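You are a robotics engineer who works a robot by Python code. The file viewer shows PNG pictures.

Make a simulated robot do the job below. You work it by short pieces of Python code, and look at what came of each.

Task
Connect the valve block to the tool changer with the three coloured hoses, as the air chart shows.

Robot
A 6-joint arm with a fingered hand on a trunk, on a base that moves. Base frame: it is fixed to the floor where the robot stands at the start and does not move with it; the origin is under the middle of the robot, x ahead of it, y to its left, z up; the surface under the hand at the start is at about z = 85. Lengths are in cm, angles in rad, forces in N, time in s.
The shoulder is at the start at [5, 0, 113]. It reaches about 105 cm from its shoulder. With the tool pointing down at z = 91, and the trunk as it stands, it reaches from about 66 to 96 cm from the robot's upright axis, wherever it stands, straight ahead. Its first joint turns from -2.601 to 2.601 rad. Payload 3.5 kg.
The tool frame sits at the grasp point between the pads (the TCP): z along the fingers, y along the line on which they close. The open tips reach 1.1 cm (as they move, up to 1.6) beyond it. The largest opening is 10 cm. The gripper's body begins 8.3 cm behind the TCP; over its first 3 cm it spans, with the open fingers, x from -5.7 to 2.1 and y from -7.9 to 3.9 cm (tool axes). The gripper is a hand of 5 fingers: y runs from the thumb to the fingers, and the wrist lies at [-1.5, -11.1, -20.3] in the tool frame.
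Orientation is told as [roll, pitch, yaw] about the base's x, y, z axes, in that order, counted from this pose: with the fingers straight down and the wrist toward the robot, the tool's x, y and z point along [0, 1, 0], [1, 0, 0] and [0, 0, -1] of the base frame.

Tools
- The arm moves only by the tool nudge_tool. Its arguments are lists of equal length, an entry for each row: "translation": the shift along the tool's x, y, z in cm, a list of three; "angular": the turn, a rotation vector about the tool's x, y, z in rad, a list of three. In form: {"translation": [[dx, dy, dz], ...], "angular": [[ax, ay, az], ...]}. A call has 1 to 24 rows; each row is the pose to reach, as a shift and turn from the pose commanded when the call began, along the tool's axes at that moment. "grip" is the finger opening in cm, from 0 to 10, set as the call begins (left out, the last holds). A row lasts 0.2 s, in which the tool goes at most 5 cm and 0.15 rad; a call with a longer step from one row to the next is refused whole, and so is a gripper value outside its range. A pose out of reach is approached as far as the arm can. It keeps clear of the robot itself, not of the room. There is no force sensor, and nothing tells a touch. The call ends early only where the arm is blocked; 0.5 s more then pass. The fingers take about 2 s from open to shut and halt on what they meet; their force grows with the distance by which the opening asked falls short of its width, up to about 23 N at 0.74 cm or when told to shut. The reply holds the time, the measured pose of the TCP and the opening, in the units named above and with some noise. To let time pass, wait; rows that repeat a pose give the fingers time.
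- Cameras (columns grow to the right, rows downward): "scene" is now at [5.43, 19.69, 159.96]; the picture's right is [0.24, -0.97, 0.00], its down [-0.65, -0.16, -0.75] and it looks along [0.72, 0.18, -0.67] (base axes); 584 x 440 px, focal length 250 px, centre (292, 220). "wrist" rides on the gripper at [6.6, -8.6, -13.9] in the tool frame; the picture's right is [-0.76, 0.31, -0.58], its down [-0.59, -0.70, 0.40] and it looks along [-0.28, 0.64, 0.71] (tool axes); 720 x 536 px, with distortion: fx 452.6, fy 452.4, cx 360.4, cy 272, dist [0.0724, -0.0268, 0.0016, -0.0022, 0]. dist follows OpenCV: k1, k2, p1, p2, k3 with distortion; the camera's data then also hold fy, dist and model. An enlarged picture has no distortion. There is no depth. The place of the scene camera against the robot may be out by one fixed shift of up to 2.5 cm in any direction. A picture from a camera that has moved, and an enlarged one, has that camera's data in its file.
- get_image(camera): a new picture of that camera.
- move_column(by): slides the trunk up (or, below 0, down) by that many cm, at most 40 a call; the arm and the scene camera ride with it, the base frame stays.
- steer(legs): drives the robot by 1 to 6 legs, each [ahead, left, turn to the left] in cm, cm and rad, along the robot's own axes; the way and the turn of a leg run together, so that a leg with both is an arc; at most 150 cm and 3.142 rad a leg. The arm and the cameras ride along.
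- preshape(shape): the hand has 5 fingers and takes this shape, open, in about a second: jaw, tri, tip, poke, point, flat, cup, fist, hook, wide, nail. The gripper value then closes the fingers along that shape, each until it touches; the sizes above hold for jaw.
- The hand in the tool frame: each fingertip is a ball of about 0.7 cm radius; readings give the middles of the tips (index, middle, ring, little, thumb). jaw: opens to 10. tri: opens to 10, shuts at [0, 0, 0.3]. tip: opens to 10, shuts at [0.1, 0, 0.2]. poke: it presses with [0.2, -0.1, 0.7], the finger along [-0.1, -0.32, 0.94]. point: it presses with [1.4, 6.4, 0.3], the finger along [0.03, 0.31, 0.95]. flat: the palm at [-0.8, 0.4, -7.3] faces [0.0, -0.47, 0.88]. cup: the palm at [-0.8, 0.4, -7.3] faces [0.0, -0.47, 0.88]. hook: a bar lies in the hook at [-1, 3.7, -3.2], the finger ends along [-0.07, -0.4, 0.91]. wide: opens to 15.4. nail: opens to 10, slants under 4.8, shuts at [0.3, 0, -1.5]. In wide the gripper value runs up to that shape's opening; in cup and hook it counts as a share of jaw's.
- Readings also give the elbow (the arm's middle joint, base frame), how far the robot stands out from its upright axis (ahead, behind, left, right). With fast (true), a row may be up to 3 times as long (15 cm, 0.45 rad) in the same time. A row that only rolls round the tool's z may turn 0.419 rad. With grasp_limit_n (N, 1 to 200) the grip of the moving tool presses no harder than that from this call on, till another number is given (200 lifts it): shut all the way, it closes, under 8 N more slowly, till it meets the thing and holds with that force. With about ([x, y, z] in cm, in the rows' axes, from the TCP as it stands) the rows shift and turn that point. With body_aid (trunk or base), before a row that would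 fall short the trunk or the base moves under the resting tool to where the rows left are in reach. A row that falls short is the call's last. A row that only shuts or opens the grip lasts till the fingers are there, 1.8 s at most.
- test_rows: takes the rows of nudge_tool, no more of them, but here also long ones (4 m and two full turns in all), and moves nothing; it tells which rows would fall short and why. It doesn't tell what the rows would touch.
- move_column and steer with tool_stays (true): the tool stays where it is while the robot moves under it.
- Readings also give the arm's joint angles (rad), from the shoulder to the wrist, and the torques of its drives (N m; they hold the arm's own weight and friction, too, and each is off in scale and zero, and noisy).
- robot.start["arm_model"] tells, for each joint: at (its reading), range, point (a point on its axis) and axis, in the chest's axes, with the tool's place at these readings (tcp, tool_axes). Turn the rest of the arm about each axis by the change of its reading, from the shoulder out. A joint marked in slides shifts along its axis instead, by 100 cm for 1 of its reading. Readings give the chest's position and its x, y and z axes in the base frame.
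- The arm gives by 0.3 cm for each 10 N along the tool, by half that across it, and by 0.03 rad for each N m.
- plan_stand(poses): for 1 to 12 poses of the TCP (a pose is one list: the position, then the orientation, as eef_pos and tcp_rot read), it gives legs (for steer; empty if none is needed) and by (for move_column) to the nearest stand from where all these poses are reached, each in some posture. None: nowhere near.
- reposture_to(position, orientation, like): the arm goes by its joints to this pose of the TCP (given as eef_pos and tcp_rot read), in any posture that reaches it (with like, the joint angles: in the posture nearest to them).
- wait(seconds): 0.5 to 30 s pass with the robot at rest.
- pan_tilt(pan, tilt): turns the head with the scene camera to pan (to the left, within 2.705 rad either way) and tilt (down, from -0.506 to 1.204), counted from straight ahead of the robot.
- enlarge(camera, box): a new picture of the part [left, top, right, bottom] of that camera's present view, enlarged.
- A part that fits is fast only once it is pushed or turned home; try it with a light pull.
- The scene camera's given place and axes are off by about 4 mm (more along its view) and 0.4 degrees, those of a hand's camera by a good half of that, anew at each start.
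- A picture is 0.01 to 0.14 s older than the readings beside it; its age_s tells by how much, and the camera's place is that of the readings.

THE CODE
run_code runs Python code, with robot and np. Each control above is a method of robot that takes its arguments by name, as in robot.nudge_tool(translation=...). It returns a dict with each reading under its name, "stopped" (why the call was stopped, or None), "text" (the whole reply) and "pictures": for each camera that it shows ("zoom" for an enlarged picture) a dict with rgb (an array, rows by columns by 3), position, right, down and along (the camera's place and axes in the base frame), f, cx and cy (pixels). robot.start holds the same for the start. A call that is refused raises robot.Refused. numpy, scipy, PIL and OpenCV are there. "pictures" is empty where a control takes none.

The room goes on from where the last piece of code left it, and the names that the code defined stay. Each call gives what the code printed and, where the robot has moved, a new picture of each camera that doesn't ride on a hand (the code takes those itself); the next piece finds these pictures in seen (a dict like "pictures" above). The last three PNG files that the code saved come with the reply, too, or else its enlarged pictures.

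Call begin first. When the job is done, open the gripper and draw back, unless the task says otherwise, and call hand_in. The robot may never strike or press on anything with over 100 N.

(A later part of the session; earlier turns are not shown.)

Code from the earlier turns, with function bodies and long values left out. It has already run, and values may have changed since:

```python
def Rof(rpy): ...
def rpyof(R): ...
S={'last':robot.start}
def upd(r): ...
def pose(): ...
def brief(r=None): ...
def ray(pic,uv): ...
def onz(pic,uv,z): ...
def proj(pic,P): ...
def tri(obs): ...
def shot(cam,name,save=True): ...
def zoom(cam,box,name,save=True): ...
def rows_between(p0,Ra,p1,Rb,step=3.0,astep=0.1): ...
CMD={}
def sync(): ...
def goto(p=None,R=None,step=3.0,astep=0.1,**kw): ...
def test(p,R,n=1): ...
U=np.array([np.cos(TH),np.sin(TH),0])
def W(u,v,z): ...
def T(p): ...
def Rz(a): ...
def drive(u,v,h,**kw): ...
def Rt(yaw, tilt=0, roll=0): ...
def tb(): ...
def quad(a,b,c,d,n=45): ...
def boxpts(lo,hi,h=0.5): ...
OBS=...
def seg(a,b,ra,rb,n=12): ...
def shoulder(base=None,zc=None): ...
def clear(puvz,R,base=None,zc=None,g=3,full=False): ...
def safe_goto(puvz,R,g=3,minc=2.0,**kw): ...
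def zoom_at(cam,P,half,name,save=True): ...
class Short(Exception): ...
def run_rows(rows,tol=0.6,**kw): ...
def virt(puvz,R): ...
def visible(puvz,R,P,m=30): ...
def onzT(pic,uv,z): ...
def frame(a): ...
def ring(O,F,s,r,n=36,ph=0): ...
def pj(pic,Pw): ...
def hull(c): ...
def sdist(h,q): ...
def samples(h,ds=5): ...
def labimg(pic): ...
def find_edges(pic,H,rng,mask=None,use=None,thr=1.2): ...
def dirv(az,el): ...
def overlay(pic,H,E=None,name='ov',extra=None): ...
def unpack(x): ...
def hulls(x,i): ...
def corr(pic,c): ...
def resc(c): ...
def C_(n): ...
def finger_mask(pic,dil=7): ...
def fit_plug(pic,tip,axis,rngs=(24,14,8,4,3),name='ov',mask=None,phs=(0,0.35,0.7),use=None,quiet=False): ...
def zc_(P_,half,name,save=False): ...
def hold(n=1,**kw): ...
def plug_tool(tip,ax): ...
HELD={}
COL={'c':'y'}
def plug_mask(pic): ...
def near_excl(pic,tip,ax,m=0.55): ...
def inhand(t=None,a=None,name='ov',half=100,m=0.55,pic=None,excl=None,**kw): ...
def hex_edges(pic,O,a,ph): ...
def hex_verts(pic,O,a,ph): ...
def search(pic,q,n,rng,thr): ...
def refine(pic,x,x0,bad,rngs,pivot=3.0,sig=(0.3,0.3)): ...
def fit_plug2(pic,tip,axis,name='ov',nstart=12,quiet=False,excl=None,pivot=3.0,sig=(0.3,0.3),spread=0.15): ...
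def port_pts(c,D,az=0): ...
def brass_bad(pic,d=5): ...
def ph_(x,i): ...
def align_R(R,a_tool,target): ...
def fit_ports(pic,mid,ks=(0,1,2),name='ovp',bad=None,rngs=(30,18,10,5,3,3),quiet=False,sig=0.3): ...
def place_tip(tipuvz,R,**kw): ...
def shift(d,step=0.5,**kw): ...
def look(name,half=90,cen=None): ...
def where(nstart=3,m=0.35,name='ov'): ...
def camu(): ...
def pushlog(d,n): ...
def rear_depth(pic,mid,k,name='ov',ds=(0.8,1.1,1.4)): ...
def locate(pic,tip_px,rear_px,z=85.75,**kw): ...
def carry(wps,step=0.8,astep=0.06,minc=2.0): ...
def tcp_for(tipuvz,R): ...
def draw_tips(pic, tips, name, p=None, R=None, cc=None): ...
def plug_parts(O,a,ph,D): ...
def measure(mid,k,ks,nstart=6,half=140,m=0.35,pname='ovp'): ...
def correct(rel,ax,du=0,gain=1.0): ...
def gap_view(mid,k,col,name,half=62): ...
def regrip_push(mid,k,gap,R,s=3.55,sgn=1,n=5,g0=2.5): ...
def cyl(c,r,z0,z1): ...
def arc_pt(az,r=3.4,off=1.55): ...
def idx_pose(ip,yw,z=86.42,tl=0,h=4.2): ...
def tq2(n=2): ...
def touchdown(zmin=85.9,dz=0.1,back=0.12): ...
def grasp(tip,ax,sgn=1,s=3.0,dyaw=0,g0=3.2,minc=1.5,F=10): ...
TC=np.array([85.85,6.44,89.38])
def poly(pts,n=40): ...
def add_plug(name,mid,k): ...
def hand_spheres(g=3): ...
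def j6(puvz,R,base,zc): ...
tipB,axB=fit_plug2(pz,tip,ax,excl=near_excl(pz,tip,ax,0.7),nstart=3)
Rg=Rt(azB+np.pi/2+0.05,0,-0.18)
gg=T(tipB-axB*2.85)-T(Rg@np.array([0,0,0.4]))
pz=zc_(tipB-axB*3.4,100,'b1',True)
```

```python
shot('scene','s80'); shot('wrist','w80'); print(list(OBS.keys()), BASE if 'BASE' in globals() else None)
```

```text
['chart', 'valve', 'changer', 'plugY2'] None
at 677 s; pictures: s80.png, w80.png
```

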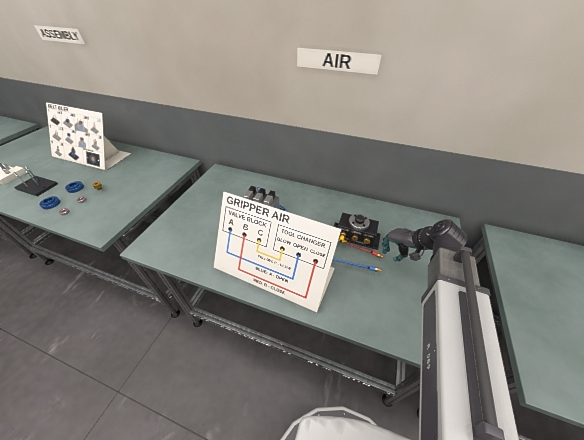

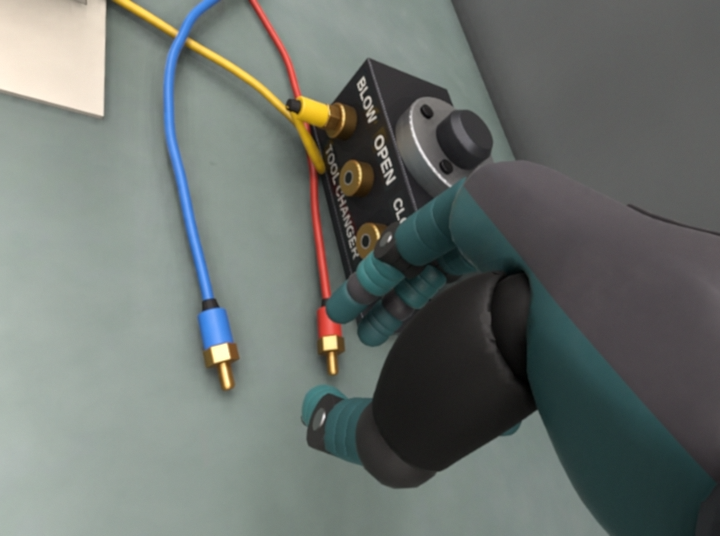

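```python
pic=C_('w80'); COL['c']='b'
t0=onz(pic,(228,389),85.75); r0=onz(pic,(209,302),85.75); a0=(t0-r0)/np.linalg.norm(t0-r0); print(T(t0),T(a0))
pz=zc_(t0-a0*1.8,80,'zb')
btip,bax=fit_plug2(pz,t0,a0,excl=near_excl(pz,t0,a0,0.7),nstart=3)
t1=onz(pic,(333,374),85.75); r1=onz(pic,(326,303),85.75); a1=(t1-r1)/np.linalg.norm(t1-r1); print('red',T(t1),T(a1))
az=np.arctan2(T(bax)[1],T(bax)[0]); yaw=az-np.pi/2; g=T(btip-bax*3.0); print(az,yaw,g)
for base in [(19,-5),(19,-15),(19,-27),(16,-20),(19,5),(19,-35)]:
    for dy in (0,0.2):
        print(base,dy,j6((g[0],g[1],86.3),Rt(yaw+dy),base,120.6),clear((g[0],g[1],86.3),Rt(yaw+dy),base,120.6))
```

```text
[77.12 -5.56 85.75] [ 0.08 -1.    0.  ]
plug tip [77.18 -5.55 85.67] az -1.479 el -0.013 ph 0.36 score 242/251 alts [(240, np.float64(-1.48), np.float64(-0.01)), (240, np.float64(-1.48), np.float64(-0.01)), (239, np.float64(-1.48), np.float64(-0.01))]
red [83.7  -5.6  85.75] [-0.14 -0.99  0.  ]
-1.4789886212988779 -3.0497849480937744 [76.9  -2.56 85.71]
Traceback (most recent call last):
  File "code135", line 9, in <module>
    print(base,dy,j6((g[0],g[1],86.3),Rt(yaw+dy),base,120.6),clear((g[0],g[1],86.3),Rt(yaw+dy),base,120.6))
                  ~~^^^^^^^^^^^^^^^^^^^^^^^^^^^^^^^^^^^^^^^^
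  File "code121", line 6, in j6
    Rm=TM@R; wr=np.array(puvz)+Rm@[-1.5,-11.1,-20.3]; b=wr-shoulder(base,zc); return round(float(np.arccos(b@(Rm@[0,0.6014,0.799])/np.linalg.norm(b))),3)
                                                           ~~~~~~~~^^^^^^^^^
  File "code13", line 28, in shoulder
    return np.array([base[0]+5.06*np.cos(base[2]),base[1]+5.06*np.sin(base[2]),zc])
                                         ~~~~^^^
IndexError: tuple index out of range
at 677 s; pictures: ov.png
```

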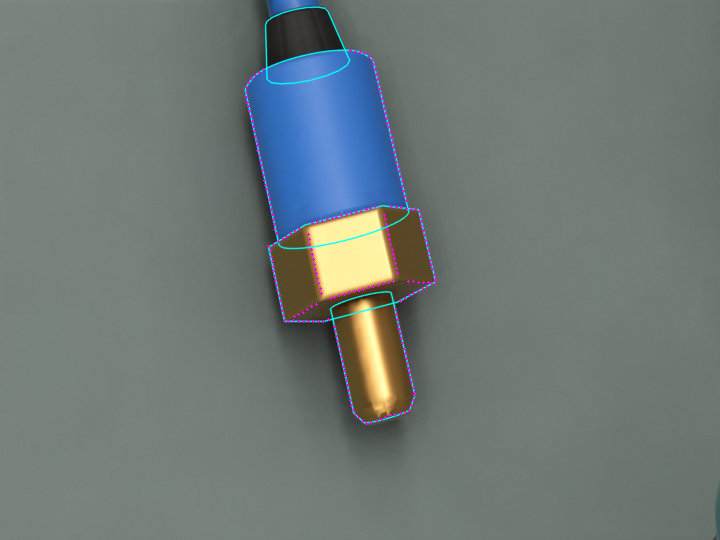

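```python
for base in [(19,5,0),(19,-5,0),(19,-15,0),(19,-27,0),(19,-35,0),(20,-20,0)]:
    for dy in (0,0.2):
        print(base,dy,j6((g[0],g[1],86.3),Rt(yaw+dy),base,120.6),clear((g[0],g[1],86.3),Rt(yaw+dy),base,120.6))
print(robot.start['arm_model'])
```

```text
(19, 5, 0) 0 1.991 L=65.5 thumb-changer 3.0 boom-chart 3.5 palm-changer 4.4 palm-table 4.5
(19, 5, 0) 0.2 1.961 L=64.6 boom-chart 2.1 thumb-changer 3.1 palm-table 4.5 palm-changer 4.8
(19, -5, 0) 0 2.0 L=65.5 thumb-changer 3.0 palm-changer 4.4 palm-table 4.5 wrist-changer 5.1
(19, -5, 0) 0.2 1.988 L=65.0 thumb-changer 3.1 palm-table 4.5 palm-changer 4.8 boom-chart 5.0
(19, -15, 0) 0 1.999 L=67.0 thumb-changer 3.0 palm-changer 4.4 palm-table 4.5 wrist-changer 5.1
(19, -15, 0) 0.2 2.005 L=66.8 thumb-changer 3.1 palm-table 4.5 palm-changer 4.8 wrist-changer 5.1
(19, -27, 0) 0 1.986 L=70.6 thumb-changer 3.0 palm-changer 4.4 palm-table 4.5 wrist-changer 5.1
(19, -27, 0) 0.2 2.011 L=70.8 thumb-changer 3.1 palm-table 4.5 palm-changer 4.8 wrist-changer 5.1
(19, -35, 0) 0 1.972 L=74.0 thumb-changer 3.0 palm-changer 4.4 palm-table 4.5 wrist-changer 5.1
(19, -35, 0) 0.2 2.008 L=74.5 thumb-changer 3.1 palm-table 4.5 palm-changer 4.8 wrist-changer 5.1
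(20, -20, 0) 0 1.992 L=67.3 thumb-changer 3.0 palm-changer 4.4 palm-table 4.5 wrist-changer 5.1
(20, -20, 0) 0.2 2.006 L=67.3 thumb-changer 3.1 palm-table 4.5 palm-changer 4.8 wrist-changer 5.1
{'at': [-0.31032, 1.93103, 0.0, 0.14416, -0.19129, -1.31319, 0.30002], 'range': [[-2.56563, 2.56563], [0.66323, 2.40855], [0.0, 0.0], [0.0, 0.33161], [-2.86234, 2.86234], [-2.00713, 2.00713], [-3.00197, 3.00197]], 'point': [[5.06, -0.11, -12.97], [5.07, -0.12, 0.03], [37.15, 10.15, 12.71], [51.78, 14.84, 18.49], [51.78, 14.84, 18.49], [60.69, 17.69, 22.01], [64.6, 17.7, 16.82]], 'axis': [[-0.0006, 0.0011, -1.0], [0.3054, -0.9522, -0.0012], [0.0, 0.0, 0.0], [0.8913, 0.2854, 0.3523], [0.8913, 0.2854, 0.3523], [0.2361, -0.9555, 0.1767], [0.6014, 0.0008, -0.799]], 'slides': [False, False, False, True, False, False, False], 'tcp': [71.8, 19.21, 1.71], 'tool_axes': [[0.0, 1.0, 0.001], [1.0, 0.0, -0.0006], [-0.0006, 0.001, -1.0]]}
at 677 s; pictures: none, as the robot has not moved
```

```python
for y_ in (0.0,-0.9,-1.6,-2.2):
    print(safe_goto((79,-8,97),Rt(y_),g=3,minc=2.0,astep=0.14))
tb()
print(clear((79,-8,97),Rt(-2.2),(19,-4,0),120.6), j6((79,-8,97),Rt(-2.2),(19,-4,0),120.6), j6((79,-8,97),Rt(-2.2),None,120.6))
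for z in (97,93,90,86.3):
  for roll in (-0.1,0,0.1):
    print(z,roll,j6((g[0],g[1],z),Rt(yaw+0.2,0,roll),(19,-4,0),120.6),clear((g[0],g[1],z),Rt(yaw+0.2,0,roll),(19,-4,0),120.6))
```

```text
(7.9, 'fing-changer')
(7.1, 'boom-chart')
(5.8, 'boom-chart')
(6.2, 'boom-chart')
t 684.1 uvz [78.98 -7.89 97.07] rot [ 0.01 -0.   -2.21] gap 2.78 q [-0.227, 1.524, 0.0, 0.211, -0.449, -2.0, 2.349] stopped None
L=60.6 boom-chart 6.6 thumb-changer 8.1 palm-changer 11.8 fing-changer 12.5 1.934 2.001
97 -0.1 2.232 L=65.4 boom-chart 6.0 thumb-changer 7.2 palm-changer 10.8 palm-chart 10.9
97 0 2.15 L=63.4 boom-chart 6.7 thumb-changer 7.8 palm-chart 10.6 palm-changer 11.3
97 0.1 2.067 L=61.3 boom-chart 7.3 thumb-changer 8.2 palm-chart 10.4 palm-changer 11.7
93 -0.1 2.172 L=65.8 thumb-changer 4.9 boom-chart 4.9 palm-changer 8.6 wrist-changer 9.2
93 0 2.088 L=63.8 thumb-changer 5.3 boom-chart 5.4 palm-changer 9.1 wrist-changer 10.6
93 0.1 2.002 L=61.6 thumb-changer 5.8 boom-chart 5.9 palm-changer 9.5 palm-table 11.1
90 -0.1 2.127 L=66.3 thumb-changer 3.6 boom-chart 4.5 palm-changer 6.3 wrist-changer 6.8
90 0 2.042 L=64.2 thumb-changer 4.3 boom-chart 4.8 palm-changer 7.3 wrist-changer 8.1
90 0.1 1.954 L=62.0 thumb-changer 4.8 boom-chart 5.2 palm-table 8.1 palm-changer 8.2
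86.3 -0.1 2.073 L=67.0 thumb-changer 2.2 palm-changer 3.6 wrist-changer 3.6 boom-changer 4.4
86.3 0 1.986 L=64.9 thumb-changer 3.1 palm-table 4.5 boom-chart 4.8 palm-changer 4.8
86.3 0.1 1.896 L=62.7 thumb-changer 3.8 palm-table 4.4 boom-chart 5.1 palm-changer 6.0
at 684 s; pictures: scene
```

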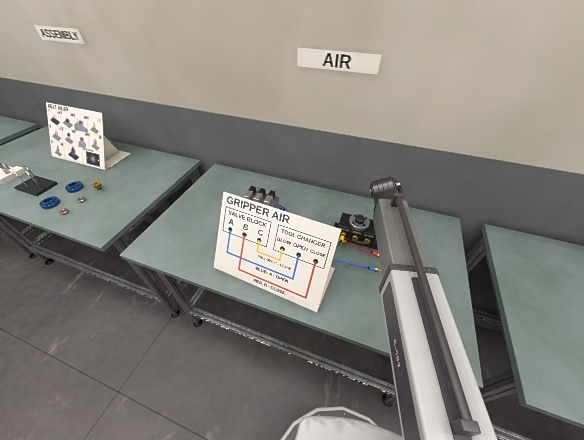

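```python
print(safe_goto((78,-7,95),Rt(-2.2,0,0.25),g=3))
drive(19,-4,0,tool_stays=True); tb()
print(safe_goto((g[0],g[1],90),Rt(yaw+0.2,0,0.1),g=3.2,grip=3.2,step=1.5,astep=0.1)); tb()
print(test(W(g[0],g[1],86.3),Rt(yaw+0.2,0,0.0)))
print(test(W(g[0],g[1],86.3),Rt(yaw+0.1,0,0.0)))
print(test(W(g[0],g[1],86.3),Rt(yaw+0.0,0,0.0)))
shot('wrist','w81')
```

```text
(8.1, 'thumb-changer')
base uv [18.78 -4.28] h 0.006 stopped None
t 688.0 uvz [77.89 -7.15 95.06] rot [-0.    0.25 -2.2 ] gap 2.78 q [-0.04, 1.515, 0.0, 0.084, -0.309, -1.763, 2.224] stopped None
(4.8, 'thumb-changer')
t 690.0 uvz [76.92 -2.55 89.98] rot [-0.    0.1  -2.85] gap 3.27 q [-0.086, 1.421, 0.0, 0.143, -0.11, -1.957, 2.927] stopped None
every row is in reach
fingertips at the last pose, as now bent (base frame): [[74.7, 6.9, 85.9], [74.0, 8.5, 85.9], [76.9, 11.5, 90.4], [76.5, 12.4, 91.2], [78.6, 9.7, 86.0]]
every row is in reach
fingertips at the last pose, as now bent (base frame): [[74.6, 7.1, 85.9], [74.0, 8.8, 85.9], [77.2, 11.4, 90.4], [76.9, 12.4, 91.2], [78.7, 9.5, 86.0]]
would fall short: row 1 (row 1: joint 5, 6 at its end (1 is at the shoulder); short by 1.9 cm and 0.122 rad; no clear posture reaches the last pose from here; it does with the base 7.1 cm ahead and 7.1 to the left; it does with the tool turned by [-0.262, -0.07, 0.0] rad about the base axes; with body_aid the robot looks for a place from which the rows are in reach)
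fingertips at the last pose, as now bent (base frame): [[74.4, 7.3, 85.9], [74.0, 9.0, 85.9], [77.5, 11.3, 90.4], [77.2, 12.3, 91.2], [78.8, 9.3, 86.0]]
at 690 s; pictures: scene, w81.png
```

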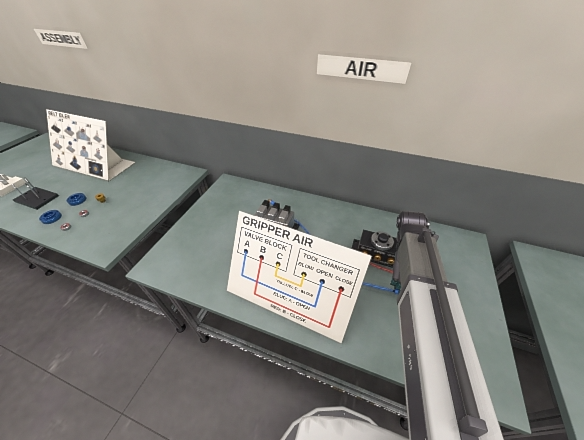

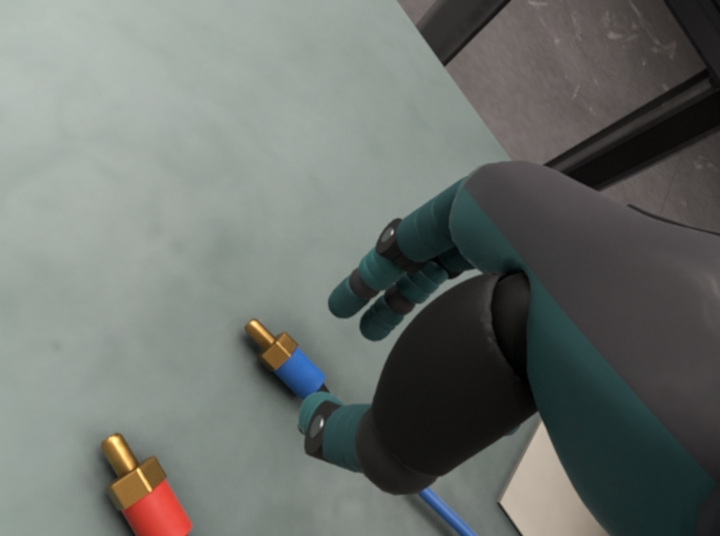

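```python
pz=zc_(btip-bax*1.8,80,'zb')
btip2,bax2=fit_plug2(pz,btip,bax,excl=near_excl(pz,btip,bax,0.5),nstart=3)
print(T(btip),T(btip2))
ppx=C_('w81'); print('red tip',T(onz(ppx,(111,438),85.75)))
```

```text
plug tip [77.04 -5.74 85.76] az -1.484 el 0.006 ph 0.37 score 275/292 alts [(267, np.float64(-1.48), np.float64(0.01)), (225, np.float64(-1.48), np.float64(0.01)), (225, np.float64(-1.48), np.float64(0.01))]
[77.18 -5.55 85.67] [77.04 -5.74 85.76]
red tip [83.55 -5.75 85.75]
at 690 s; pictures: ov.png
```

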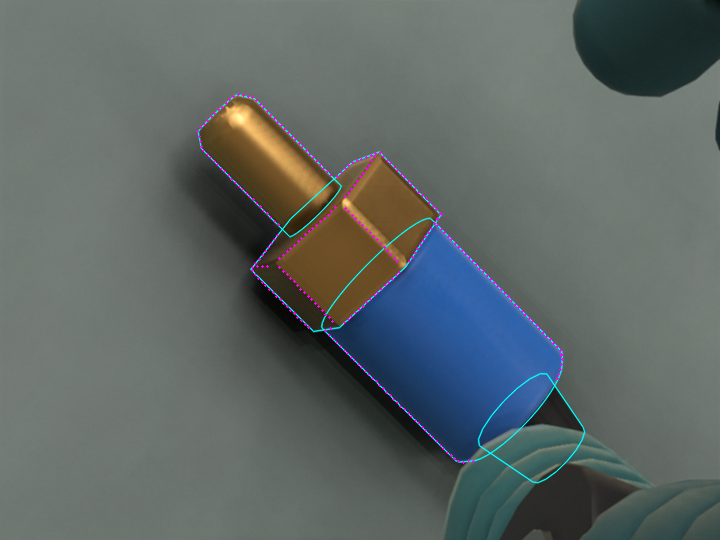

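```python
btip,bax=btip2,bax2
g=T(btip-bax*3.05); az=np.arctan2(T(bax)[1],T(bax)[0]); yw=az-np.pi/2+0.15
R=Rt(yw,0,0.01)
print(test(W(g[0],g[1],86.65),R))
print(safe_goto((g[0],g[1],88.2),Rt(yw,0,0.06),g=3.2,step=0.8,minc=1.5))
print(safe_goto((g[0],g[1],86.65),R,g=3.2,step=0.6,minc=1.5)); tb()
hold(3,grip=1.9); touchdown(back=0.13); tb()
hold(grip=0,grasp_limit_n=11); r=hold(4); tb(); print(r['fingertips'])
HELD['t']=np.array([3.05,0,0.45]); HELD['a']=np.array([1.,0,0])
inhand(nstart=3); shot('wrist','w82')
```

```text
every row is in reach
fingertips at the last pose, as now bent (base frame): [[74.6, 6.9, 86.2], [73.9, 8.5, 86.2], [76.9, 11.3, 90.7], [76.5, 12.2, 91.5], [78.6, 9.5, 86.3]]
(4.2, 'thumb-changer')
(3.4, 'thumb-changer')
t 692.1 uvz [76.76 -2.68 86.5 ] rot [ 0.    0.01 -2.9 ] gap 3.27 q [-0.082, 1.36, 0.0, 0.169, -0.098, -1.984, 2.981] stopped None
[(np.float64(86.55), np.float64(86.51), np.float64(-0.7)), (np.float64(86.45), np.float64(86.47), np.float64(-0.4)), (np.float64(86.35), np.float64(86.27), np.float64(0.1)), (np.float64(86.25), np.float64(86.18), np.float64(-0.1)), (np.float64(86.15), np.float64(86.17), np.float64(-1.6)), (np.float64(86.05), np.float64(86.16), np.float64(-2.6))]
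t 698.1 uvz [76.72 -2.85 86.16] rot [ 0.    0.01 -2.9 ] gap 1.92 q [-0.082, 1.354, 0.0, 0.169, -0.098, -1.979, 2.981] stopped None
t 700.0 uvz [76.72 -2.83 86.15] rot [ 0.    0.01 -2.9 ] gap 1.26 q [-0.082, 1.354, 0.0, 0.169, -0.098, -1.979, 2.981] stopped None
[[0.85, 1.3, 0.48], [-0.87, 1.08, 0.45], [-2.27, -1.94, -5.34], [-3.15, -1.86, -6.13], [0.01, -1.32, 0.2]]
plug tip [77.17 -5.77 85.66] az -1.469 el -0.020 ph 0.45 score 212/236 alts [(206, np.float64(-1.47), np.float64(-0.02)), (202, np.float64(-1.47), np.float64(-0.02)), (202, np.float64(-1.47), np.float64(-0.02))]
in tool: tip [2.96 0.27 0.49] axis [0.99, 0.138, 0.018]
at 700 s; pictures: scene, ov.png, w82.png
```

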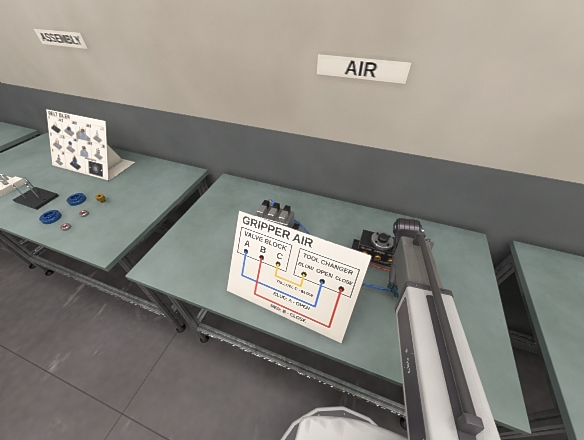

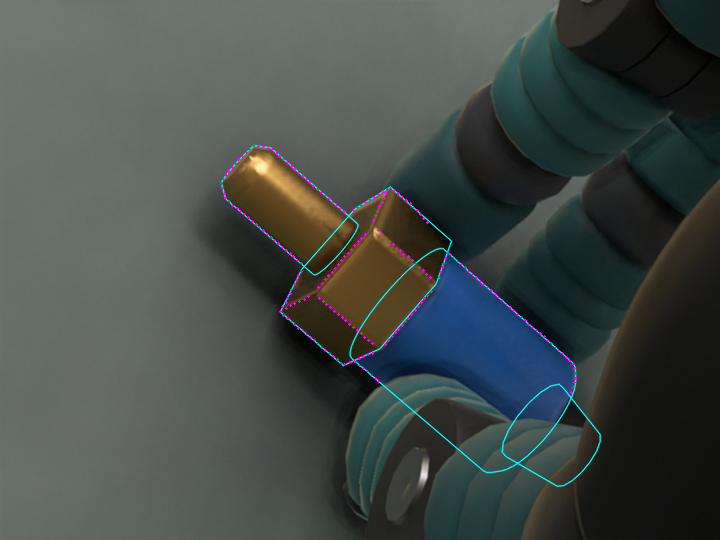

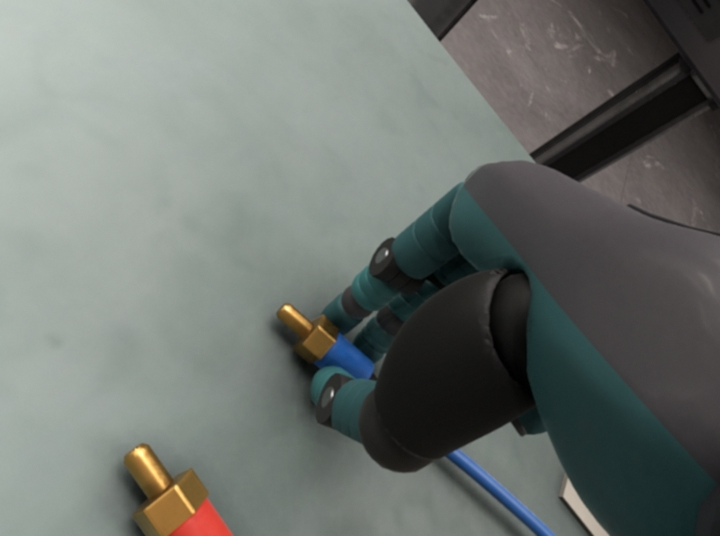

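```python
Rins=align_R(Rt(-np.pi/2,0,0.72),HELD['a'],U); pre=tcp_for(np.array(TC)+[-1.5,0,0],Rins); fin=tcp_for(np.array(TC)+[1.36,0,0],Rins)
print(TC,pre,clear(pre,Rins,g=1.5),'|',clear(fin,Rins,g=1.5),j6(pre,Rins,None,None))
carry([((76.75,-2.6,87.0),Rt(-2.85,0,0.03))],step=0.3,astep=0.03); inhand(nstart=3)
carry([((77.3,-1.0,87.5),Rt(-2.5,0,0.06))],step=0.5,astep=0.05); inhand(nstart=3); shot('wrist','w83')
```

```text
[85.85  6.44 89.38] [81.37  6.05 89.62] L=55.1 fing-changer 2.4 thumb-plugY2 2.6 palm-changer 3.7 thumb-changer 3.9 | L=57.9 fing-changer -0.4 thumb-changer 1.0 palm-changer 1.1 thumb-plugY2 2.4 1.311
(3.4, 'thumb-changer') [76.88 -2.63 87.  ] gap 1.25 tipdist 2.51 [[0.85, 1.3, 0.48], [-0.87, 1.08, 0.45], [0.01, -1.32, 0.2]]
plug tip [77.25 -5.48 86.42] az -1.410 el -0.014 ph 0.42 score 208/235 alts [(201, np.float64(-1.41), np.float64(-0.02)), (201, np.float64(-1.41), np.float64(-0.02)), (201, np.float64(-1.41), np.float64(-0.02))]
in tool: tip [2.84 0.5  0.57] axis [0.991, 0.132, 0.012]
Traceback (most recent call last):
  File "code141", line 4, in <module>
    carry([((77.3,-1.0,87.5),Rt(-2.5,0,0.06))],step=0.5,astep=0.05); inhand(nstart=3); shot('wrist','w83')
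    ~~~~~^^^^^^^^^^^^^^^^^^^^^^^^^^^^^^^^^^^^^^^^^^^^^^^^^^^^^^^^^^
  File "code55", line 4, in carry
    c=safe_goto(p_,R_,g=1.5,step=step,astep=astep,minc=minc); f=np.array(S['last']['fingertips']); d=(f[0,1]+f[1,1])/2-f[4,1]
  File "code14", line 9, in safe_goto
    if worst[0]<minc: raise Exception('clearance %s'%(worst,))
                      ^^^^^^^^^^^^^^^^^^^^^^^^^^^^^^^^^^^^^^^^
Exception: clearance (1.6, 'boom-chart')
at 701 s; pictures: scene, ov.png
```

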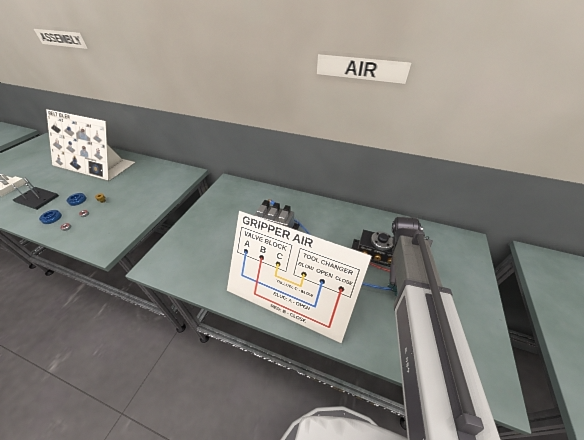

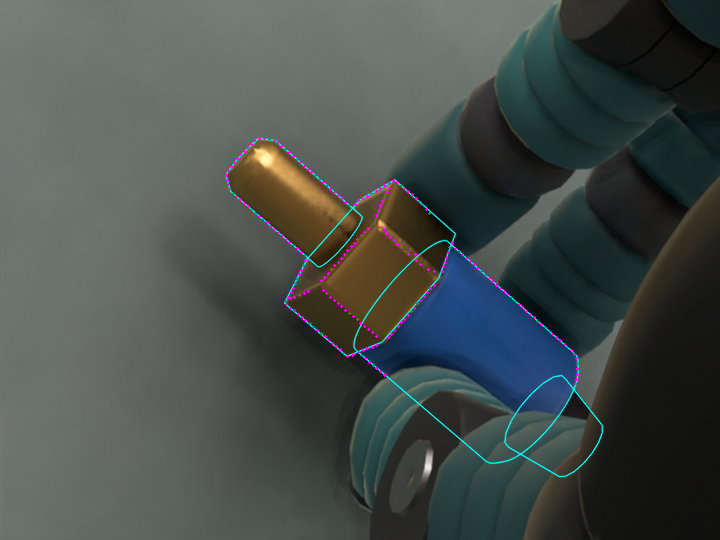

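```python
for p_,R_ in [((77.0,-2.4,87.3),Rt(-2.5,0,0.12)),((77.3,-2.0,87.5),Rt(-2.2,0,0.25)),((78,-0.5,88),Rt(-1.9,0,0.4)),((79,2.5,88.8),Rt(-1.7,0,0.58)),((79.5,6,89.6),Rins),(pre,Rins)]:
    print(p_,clear(p_,R_,g=1.5),'|',clear(p_,R_,(17,-20,0),120.6,g=1.5))
```

```text
(77.0, -2.4, 87.3) L=60.9 boom-chart 3.1 thumb-changer 4.6 palm-table 5.3 palm-changer 7.4 | L=66.5 thumb-changer 4.6 palm-table 5.3 boom-chart 6.0 palm-changer 7.4
(77.3, -2.0, 87.5) L=57.2 boom-chart 3.0 palm-table 5.2 thumb-changer 5.4 wrist-chart 7.9 | L=62.9 boom-chart 5.2 palm-table 5.2 thumb-changer 5.4 wrist-chart 7.9
(78, -0.5, 88) L=54.7 boom-chart 4.0 palm-table 5.2 thumb-changer 5.7 wrist-chart 7.0 | L=60.3 palm-table 5.2 boom-chart 5.6 thumb-changer 5.7 wrist-chart 7.0
(79, 2.5, 88.8) L=54.4 boom-chart 5.2 fing-changer 5.4 palm-table 5.4 thumb-changer 5.7 | L=59.7 fing-changer 5.4 palm-table 5.4 thumb-changer 5.7 thumb-plugY2 6.3
(79.5, 6, 89.6) L=53.2 thumb-plugY2 3.5 fing-changer 4.2 fing-plugY2 4.7 boom-chart 5.2 | L=58.6 thumb-plugY2 3.5 fing-changer 4.2 fing-plugY2 4.7 palm-table 5.5
[81.37  6.05 89.62] L=55.1 fing-changer 2.4 thumb-plugY2 2.6 palm-changer 3.7 thumb-changer 3.9 | L=60.3 fing-changer 2.4 thumb-plugY2 2.6 palm-changer 3.7 thumb-changer 3.9
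at 701 s; pictures: none, as the robot has not moved
```

```python
carry([((77.0,-2.6,87.3),Rt(-2.5,0,0.14))],step=0.4,astep=0.04); inhand(nstart=3,name='ov1')
carry([((77.3,-2.0,87.5),Rt(-2.2,0,0.28))],step=0.4,astep=0.04); inhand(nstart=3,name='ov2'); shot('wrist','w83')
```

```text
(3.4, 'boom-chart') [76.97 -2.65 87.29] gap 1.12 tipdist 2.50 [[0.85, 1.3, 0.48], [-0.82, 1.15, 0.4], [0.04, -1.28, 0.35]]
plug tip [78.39 -5.19 86.57] az -1.044 el -0.006 ph 0.51 score 208/234 alts [(203, np.float64(-1.04), np.float64(-0.01)), (194, np.float64(-1.05), np.float64(-0.01)), (194, np.float64(-1.05), np.float64(-0.01))]
in tool: tip [2.88 0.48 0.67] axis [0.993, 0.115, -0.008]
(3.3, 'boom-chart') [77.27 -2.12 87.45] gap 1.16 tipdist 2.50 [[0.85, 1.3, 0.48], [-0.82, 1.15, 0.4], [0.04, -1.28, 0.35]]
plug tip [79.54 -3.98 86.83] az -0.766 el -0.022 ph 0.68 score 211/235 alts [(205, np.float64(-0.77), np.float64(-0.02)), (205, np.float64(-0.77), np.float64(-0.02)), (205, np.float64(-0.77), np.float64(-0.02))]
in tool: tip [2.93 0.34 0.55] axis [0.99, 0.138, -0.016]
at 706 s; pictures: scene, ov1.png, ov2.png, w83.png
```

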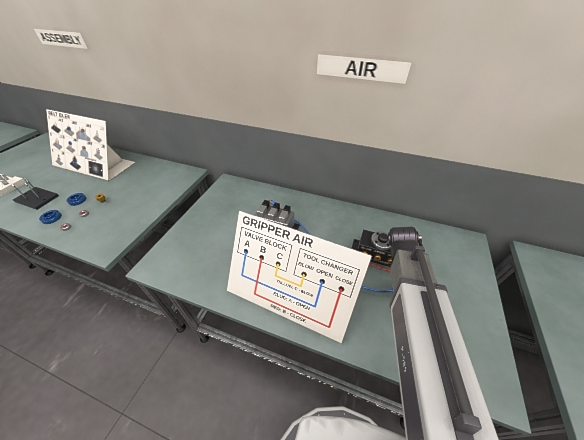

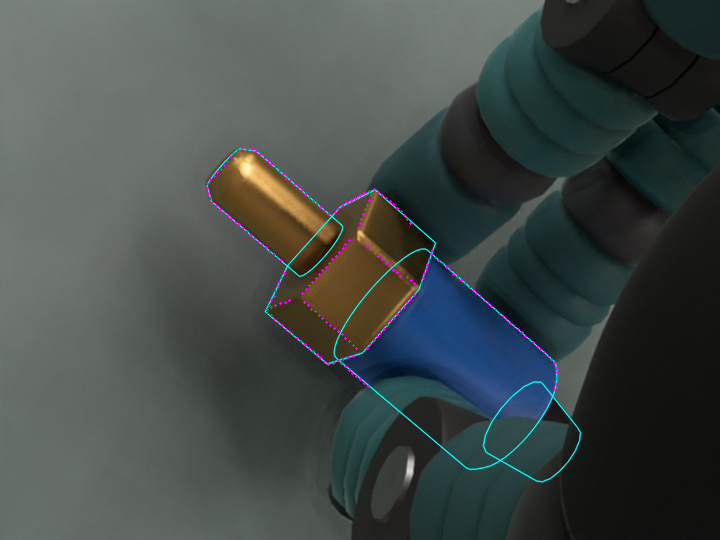

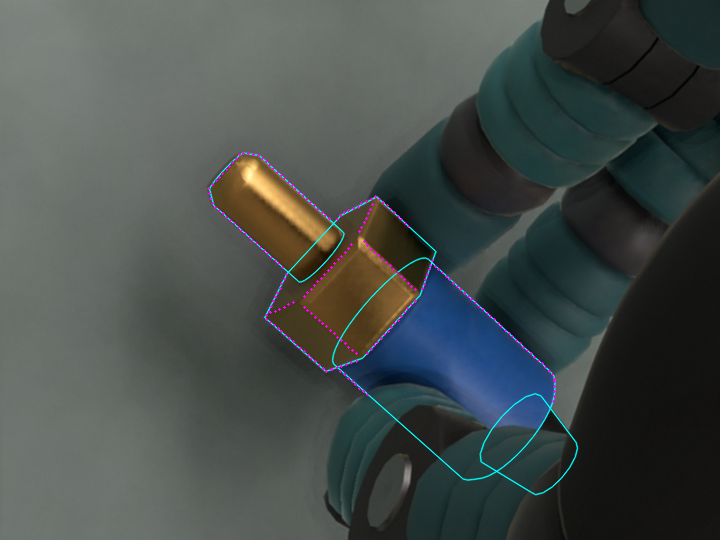

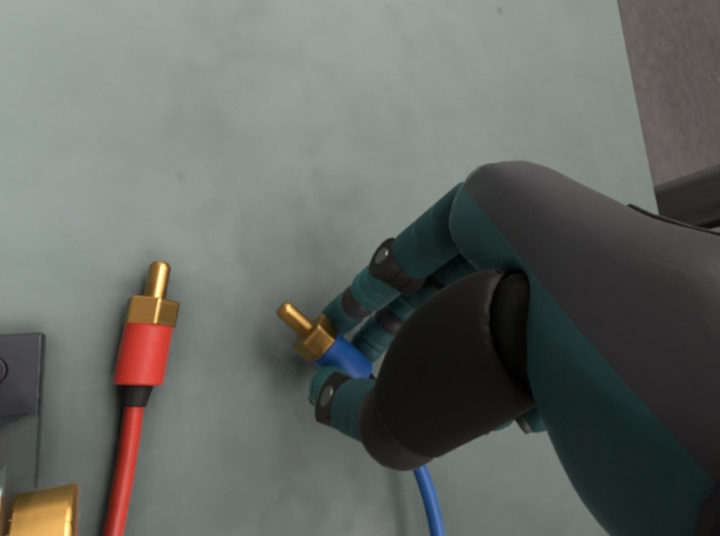

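```python
carry([((78,-0.5,87.9),Rt(-1.9,0,0.42))],step=0.4,astep=0.04); inhand(nstart=3,name='ov1')
carry([((79,2.5,88.6),Rt(-1.65,0,0.58))],step=0.5,astep=0.04); inhand(nstart=3,name='ov2'); shot('wrist','w84')
```

```text
(3.5, 'boom-chart') [77.91 -0.62 87.87] gap 1.16 tipdist 2.50 [[0.85, 1.3, 0.48], [-0.82, 1.15, 0.4], [0.04, -1.28, 0.35]]
plug tip [80.69 -1.65 87.33] az -0.466 el -0.039 ph 0.81 score 207/221 alts [(203, np.float64(-0.47), np.float64(-0.04)), (194, np.float64(-0.47), np.float64(-0.04)), (194, np.float64(-0.47), np.float64(-0.04))]
in tool: tip [2.96 0.29 0.48] axis [0.99, 0.14, -0.015]
(4.4, 'boom-chart') [78.97  2.52 88.63] gap 1.17 tipdist 2.46 [[0.85, 1.3, 0.48], [-0.87, 1.07, 0.36], [0.04, -1.28, 0.35]]
plug tip [82.17  2.12 87.82] az -0.204 el -0.076 ph 0.96 score 213/225 alts [(207, np.float64(-0.2), np.float64(-0.08)), (180, np.float64(-0.2), np.float64(-0.08)), (180, np.float64(-0.2), np.float64(-0.08))]
in tool: tip [3.22 0.57 0.59] axis [0.989, 0.148, -0.005]
at 710 s; pictures: scene, ov1.png, ov2.png, w84.png
```

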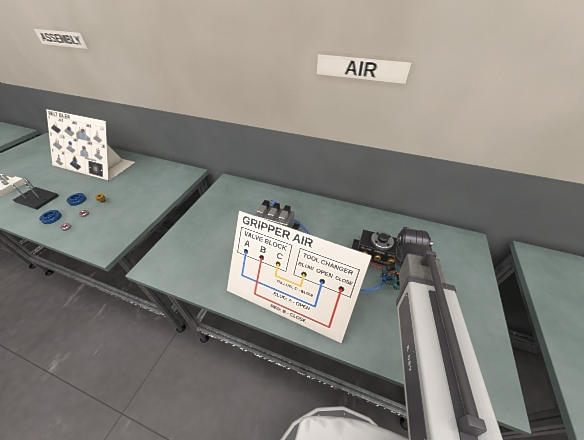

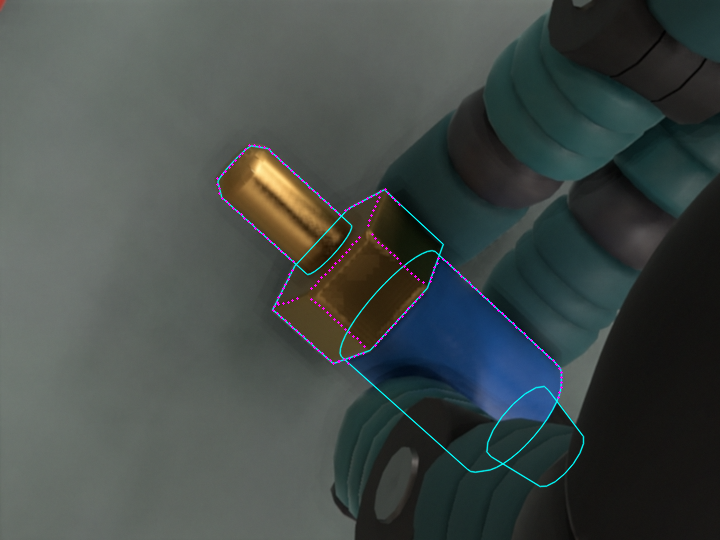

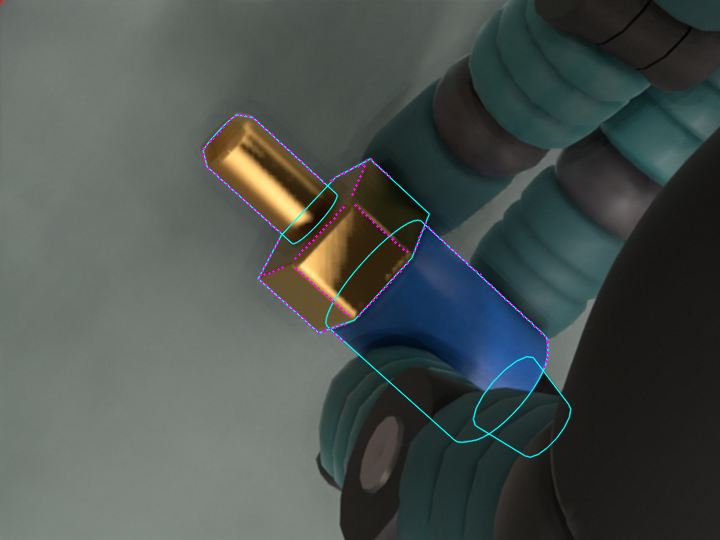

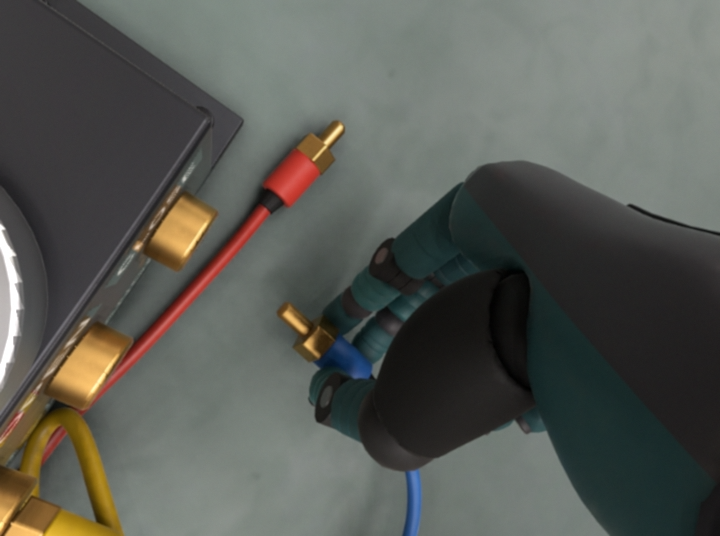

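```python
HELD['t']=np.array([3.0,0.38,0.52]); HELD['a']=np.array([0.99,0.142,-0.01]); HELD['a']/=np.linalg.norm(HELD['a'])
Rins=align_R(Rt(-np.pi/2,0,0.72),HELD['a'],U); pre=tcp_for(np.array(TC)+[-1.6,0,0],Rins)
carry([(pre+[-1.2,-0.5,0],Rins),(pre,Rins)],step=0.5,astep=0.04,minc=1.5)
mid,rel,ax=measure(TC,1,[1,2],half=170,nstart=3); shot('wrist','w85')
```

```text
(3.6, 'fing-changer') [79.9   5.55 89.74] gap 1.22 tipdist 2.48 [[0.97, 1.32, 0.29], [-0.87, 1.07, 0.36], [0.04, -1.28, 0.35]]
(2.4, 'fing-changer') [81.2   6.1  89.54] gap 1.22 tipdist 2.67 [[0.97, 1.32, 0.29], [-0.87, 1.07, 0.36], [0.0, -1.47, 0.31]]
plug tip [84.33  6.43 89.04] az 0.013 el 0.028 ph -0.97 score 278/319 alts [(267, np.float64(0.01), np.float64(0.03)), (267, np.float64(0.01), np.float64(0.03)), (267, np.float64(0.01), np.float64(0.03))]
in tool: tip [3.09 0.53 0.56] axis [0.993, 0.116, -0.021]
mid port [85.81  6.34 89.27] score 92/101 sd [0.   0.   0.02]
REL tip-port [-1.49  0.09 -0.23] axis [1.0, 0.013, 0.028]
at 713 s; pictures: scene, ov.png, ovp.png, w85.png
```

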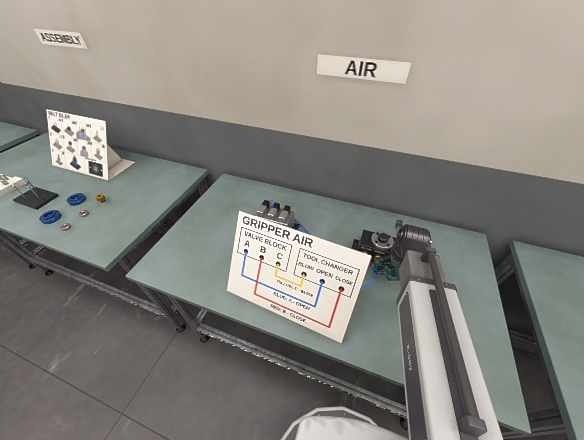

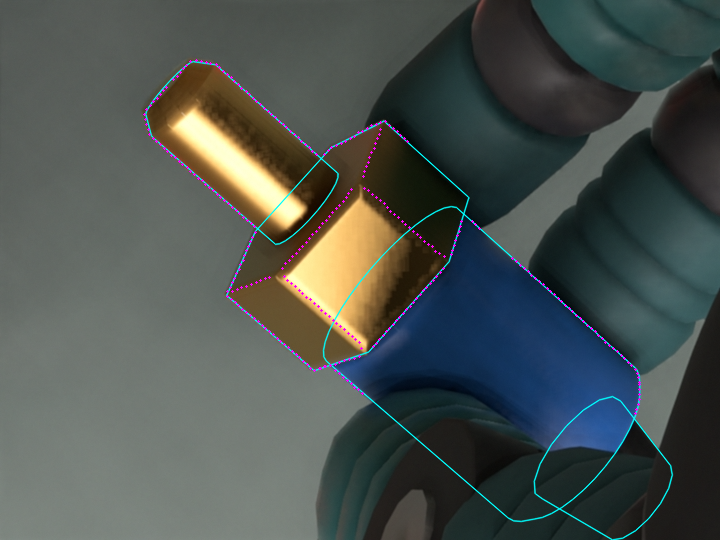

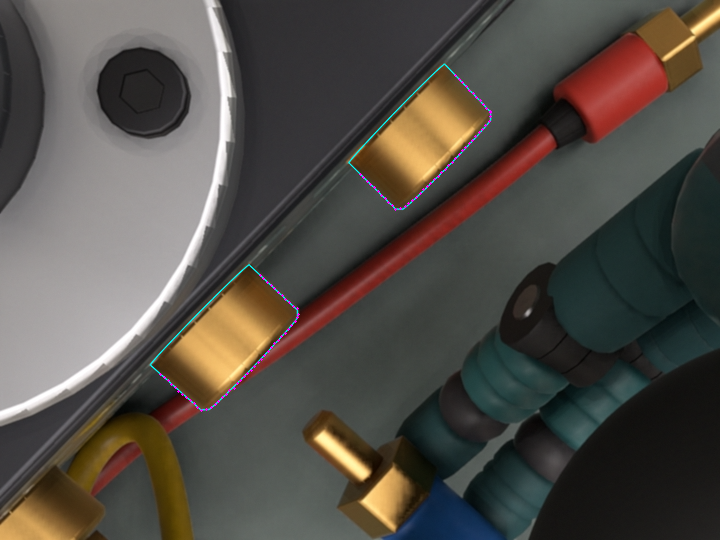

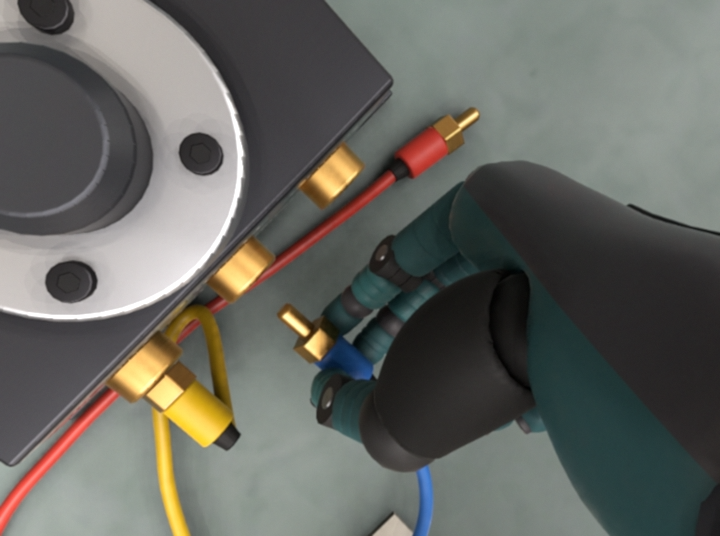

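```python
correct(rel,ax,0.95); hold(2)
mid,rel,ax=measure(mid,1,[1,2],half=170,nstart=3)
```

```text
plug tip [85.31  6.31 89.71] az -0.007 el 0.014 ph 0.06 score 292/323 alts [(276, np.float64(-0.01), np.float64(0.01)), (276, np.float64(-0.01), np.float64(0.01)), (276, np.float64(-0.01), np.float64(0.01))]
in tool: tip [3.13 0.3  0.46] axis [0.993, 0.113, -0.034]
mid port [85.83  6.44 89.4 ] score 82/96 sd [0.   0.   0.02]
REL tip-port [-0.52 -0.13  0.3 ] axis [1.0, -0.007, 0.014]
at 715 s; pictures: scene, ov.png, ovp.png
```

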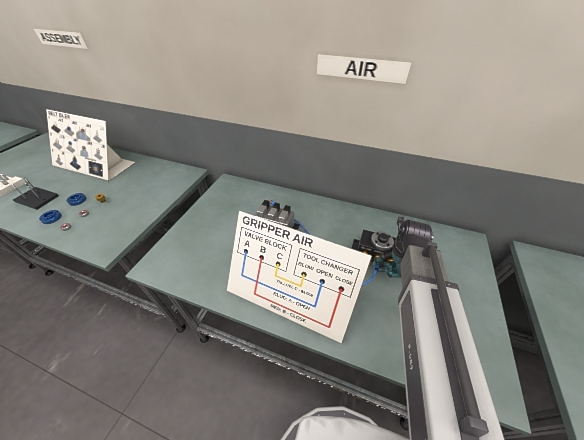

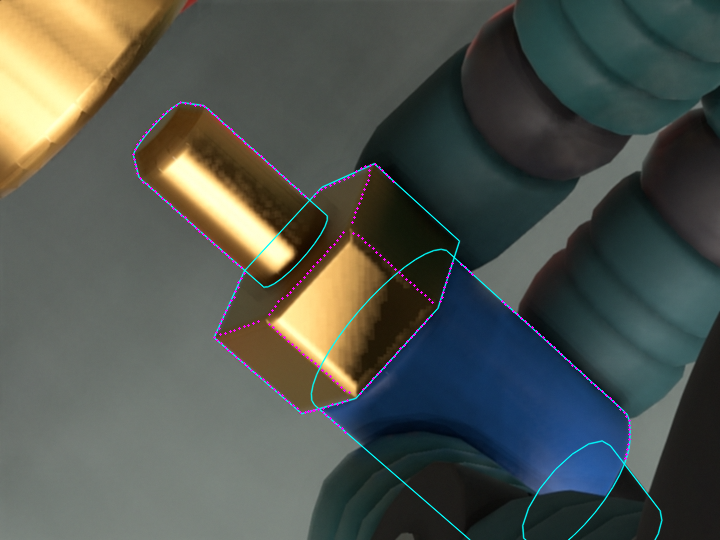

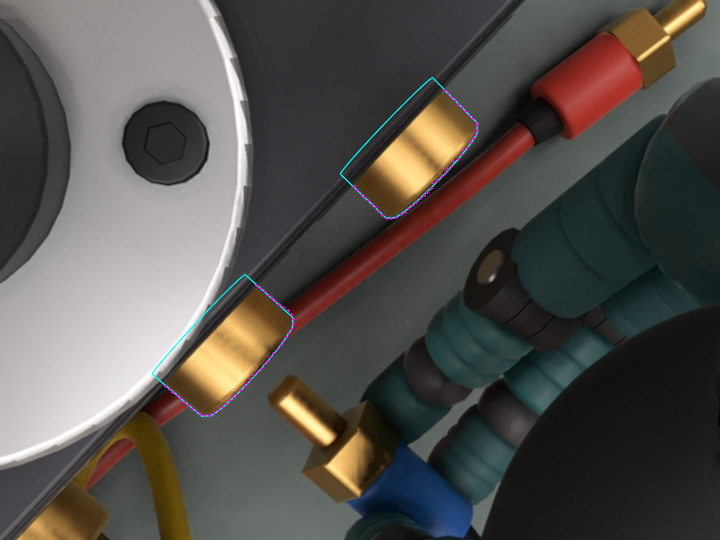

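```python
rs_=[]
for i in range(3):
    hold(1); m_,rel,ax=measure(mid,1,[1,2],half=170,nstart=3); rs_.append(rel); print(camu(),T(CMD['p']))
print(np.mean(rs_,0))
```

```text
plug tip [85.3   6.31 89.69] az -0.006 el 0.010 ph 0.05 score 278/318 alts [(265, np.float64(-0.01), np.float64(0.0)), (263, np.float64(-0.01), np.float64(0.01)), (263, np.float64(-0.01), np.float64(0.01))]
in tool: tip [3.12 0.31 0.47] axis [0.993, 0.115, -0.031]
mid port [85.82  6.44 89.4 ] score 80/95 sd [0.   0.   0.02]
REL tip-port [-0.52 -0.13  0.29] axis [1.0, -0.006, 0.01]
[82.3   6.08 90.12] [82.19  5.99 90.07]
plug tip [85.31  6.31 89.7 ] az -0.007 el 0.013 ph 0.06 score 286/321 alts [(268, np.float64(-0.01), np.float64(0.01)), (268, np.float64(-0.01), np.float64(0.01)), (268, np.float64(-0.0), np.float64(0.0))]
in tool: tip [3.13 0.3  0.46] axis [0.993, 0.114, -0.034]
mid port [85.82  6.44 89.4 ] score 82/95 sd [0.   0.   0.02]
REL tip-port [-0.52 -0.13  0.3 ] axis [1.0, -0.007, 0.013]
[82.3   6.08 90.12] [82.19  5.99 90.07]
plug tip [85.31  6.31 89.7 ] az -0.007 el 0.014 ph 0.05 score 290/324 alts [(272, np.float64(-0.01), np.float64(0.01)), (272, np.float64(-0.01), np.float64(0.01)), (271, np.float64(-0.01), np.float64(0.01))]
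in tool: tip [3.13 0.3  0.46] axis [0.993, 0.113, -0.034]
mid port [85.82  6.44 89.4 ] score 84/95 sd [0.   0.   0.02]
REL tip-port [-0.52 -0.13  0.3 ] axis [1.0, -0.007, 0.014]
[82.3   6.08 90.12] [82.19  5.99 90.07]
[-0.52 -0.13  0.3 ]
at 716 s; pictures: scene, ov.png, ovp.png
```

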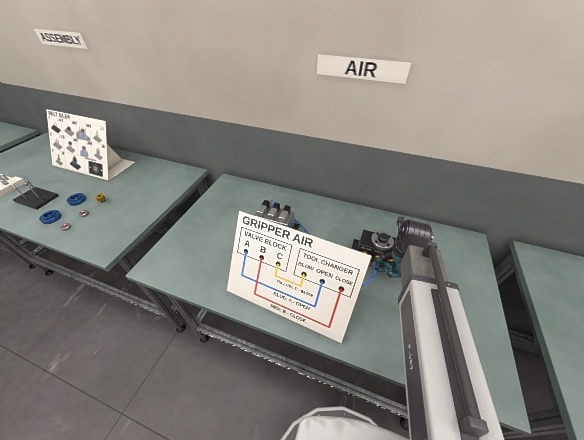

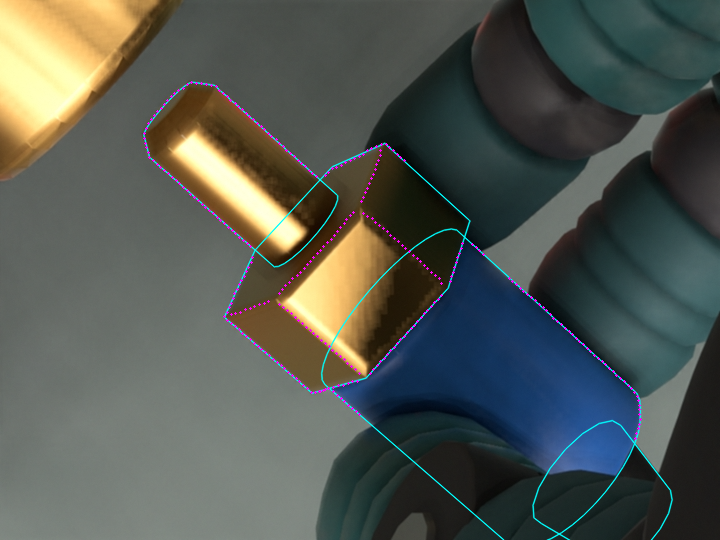

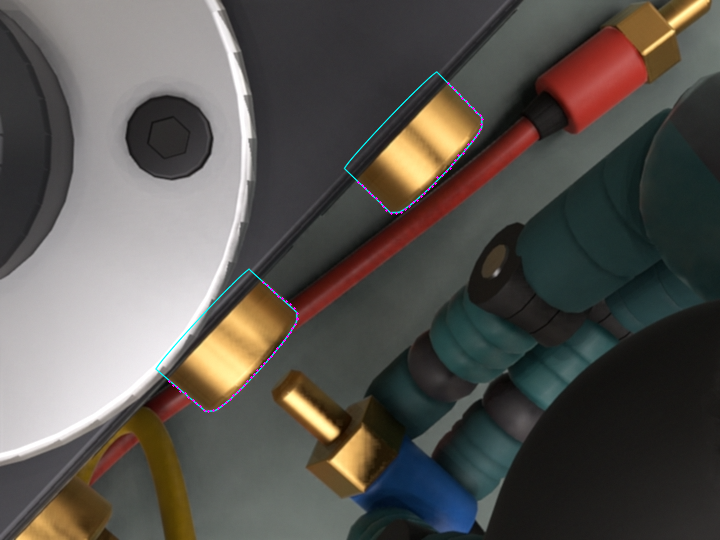

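```python
shift([0.1,0.13,-0.29],step=0.2); hold(2)
mid,rel,ax=measure(m_,1,[1,2],half=170,nstart=3); print(camu(),T(CMD['p']))
```

```text
plug tip [85.18  6.47 89.34] az -0.004 el 0.010 ph 0.05 score 290/325 alts [(271, np.float64(-0.0), np.float64(0.0)), (269, np.float64(-0.0), np.float64(0.0)), (269, np.float64(-0.0), np.float64(0.0))]
in tool: tip [2.94 0.33 0.53] axis [0.993, 0.114, -0.029]
mid port [85.69  6.45 89.31] score 73/95 sd [0.   0.   0.02]
REL tip-port [-0.51  0.02  0.03] axis [1.0, -0.004, 0.01]
[82.17  6.22 89.76] [82.29  6.12 89.78]
at 717 s; pictures: scene, ov.png, ovp.png
```

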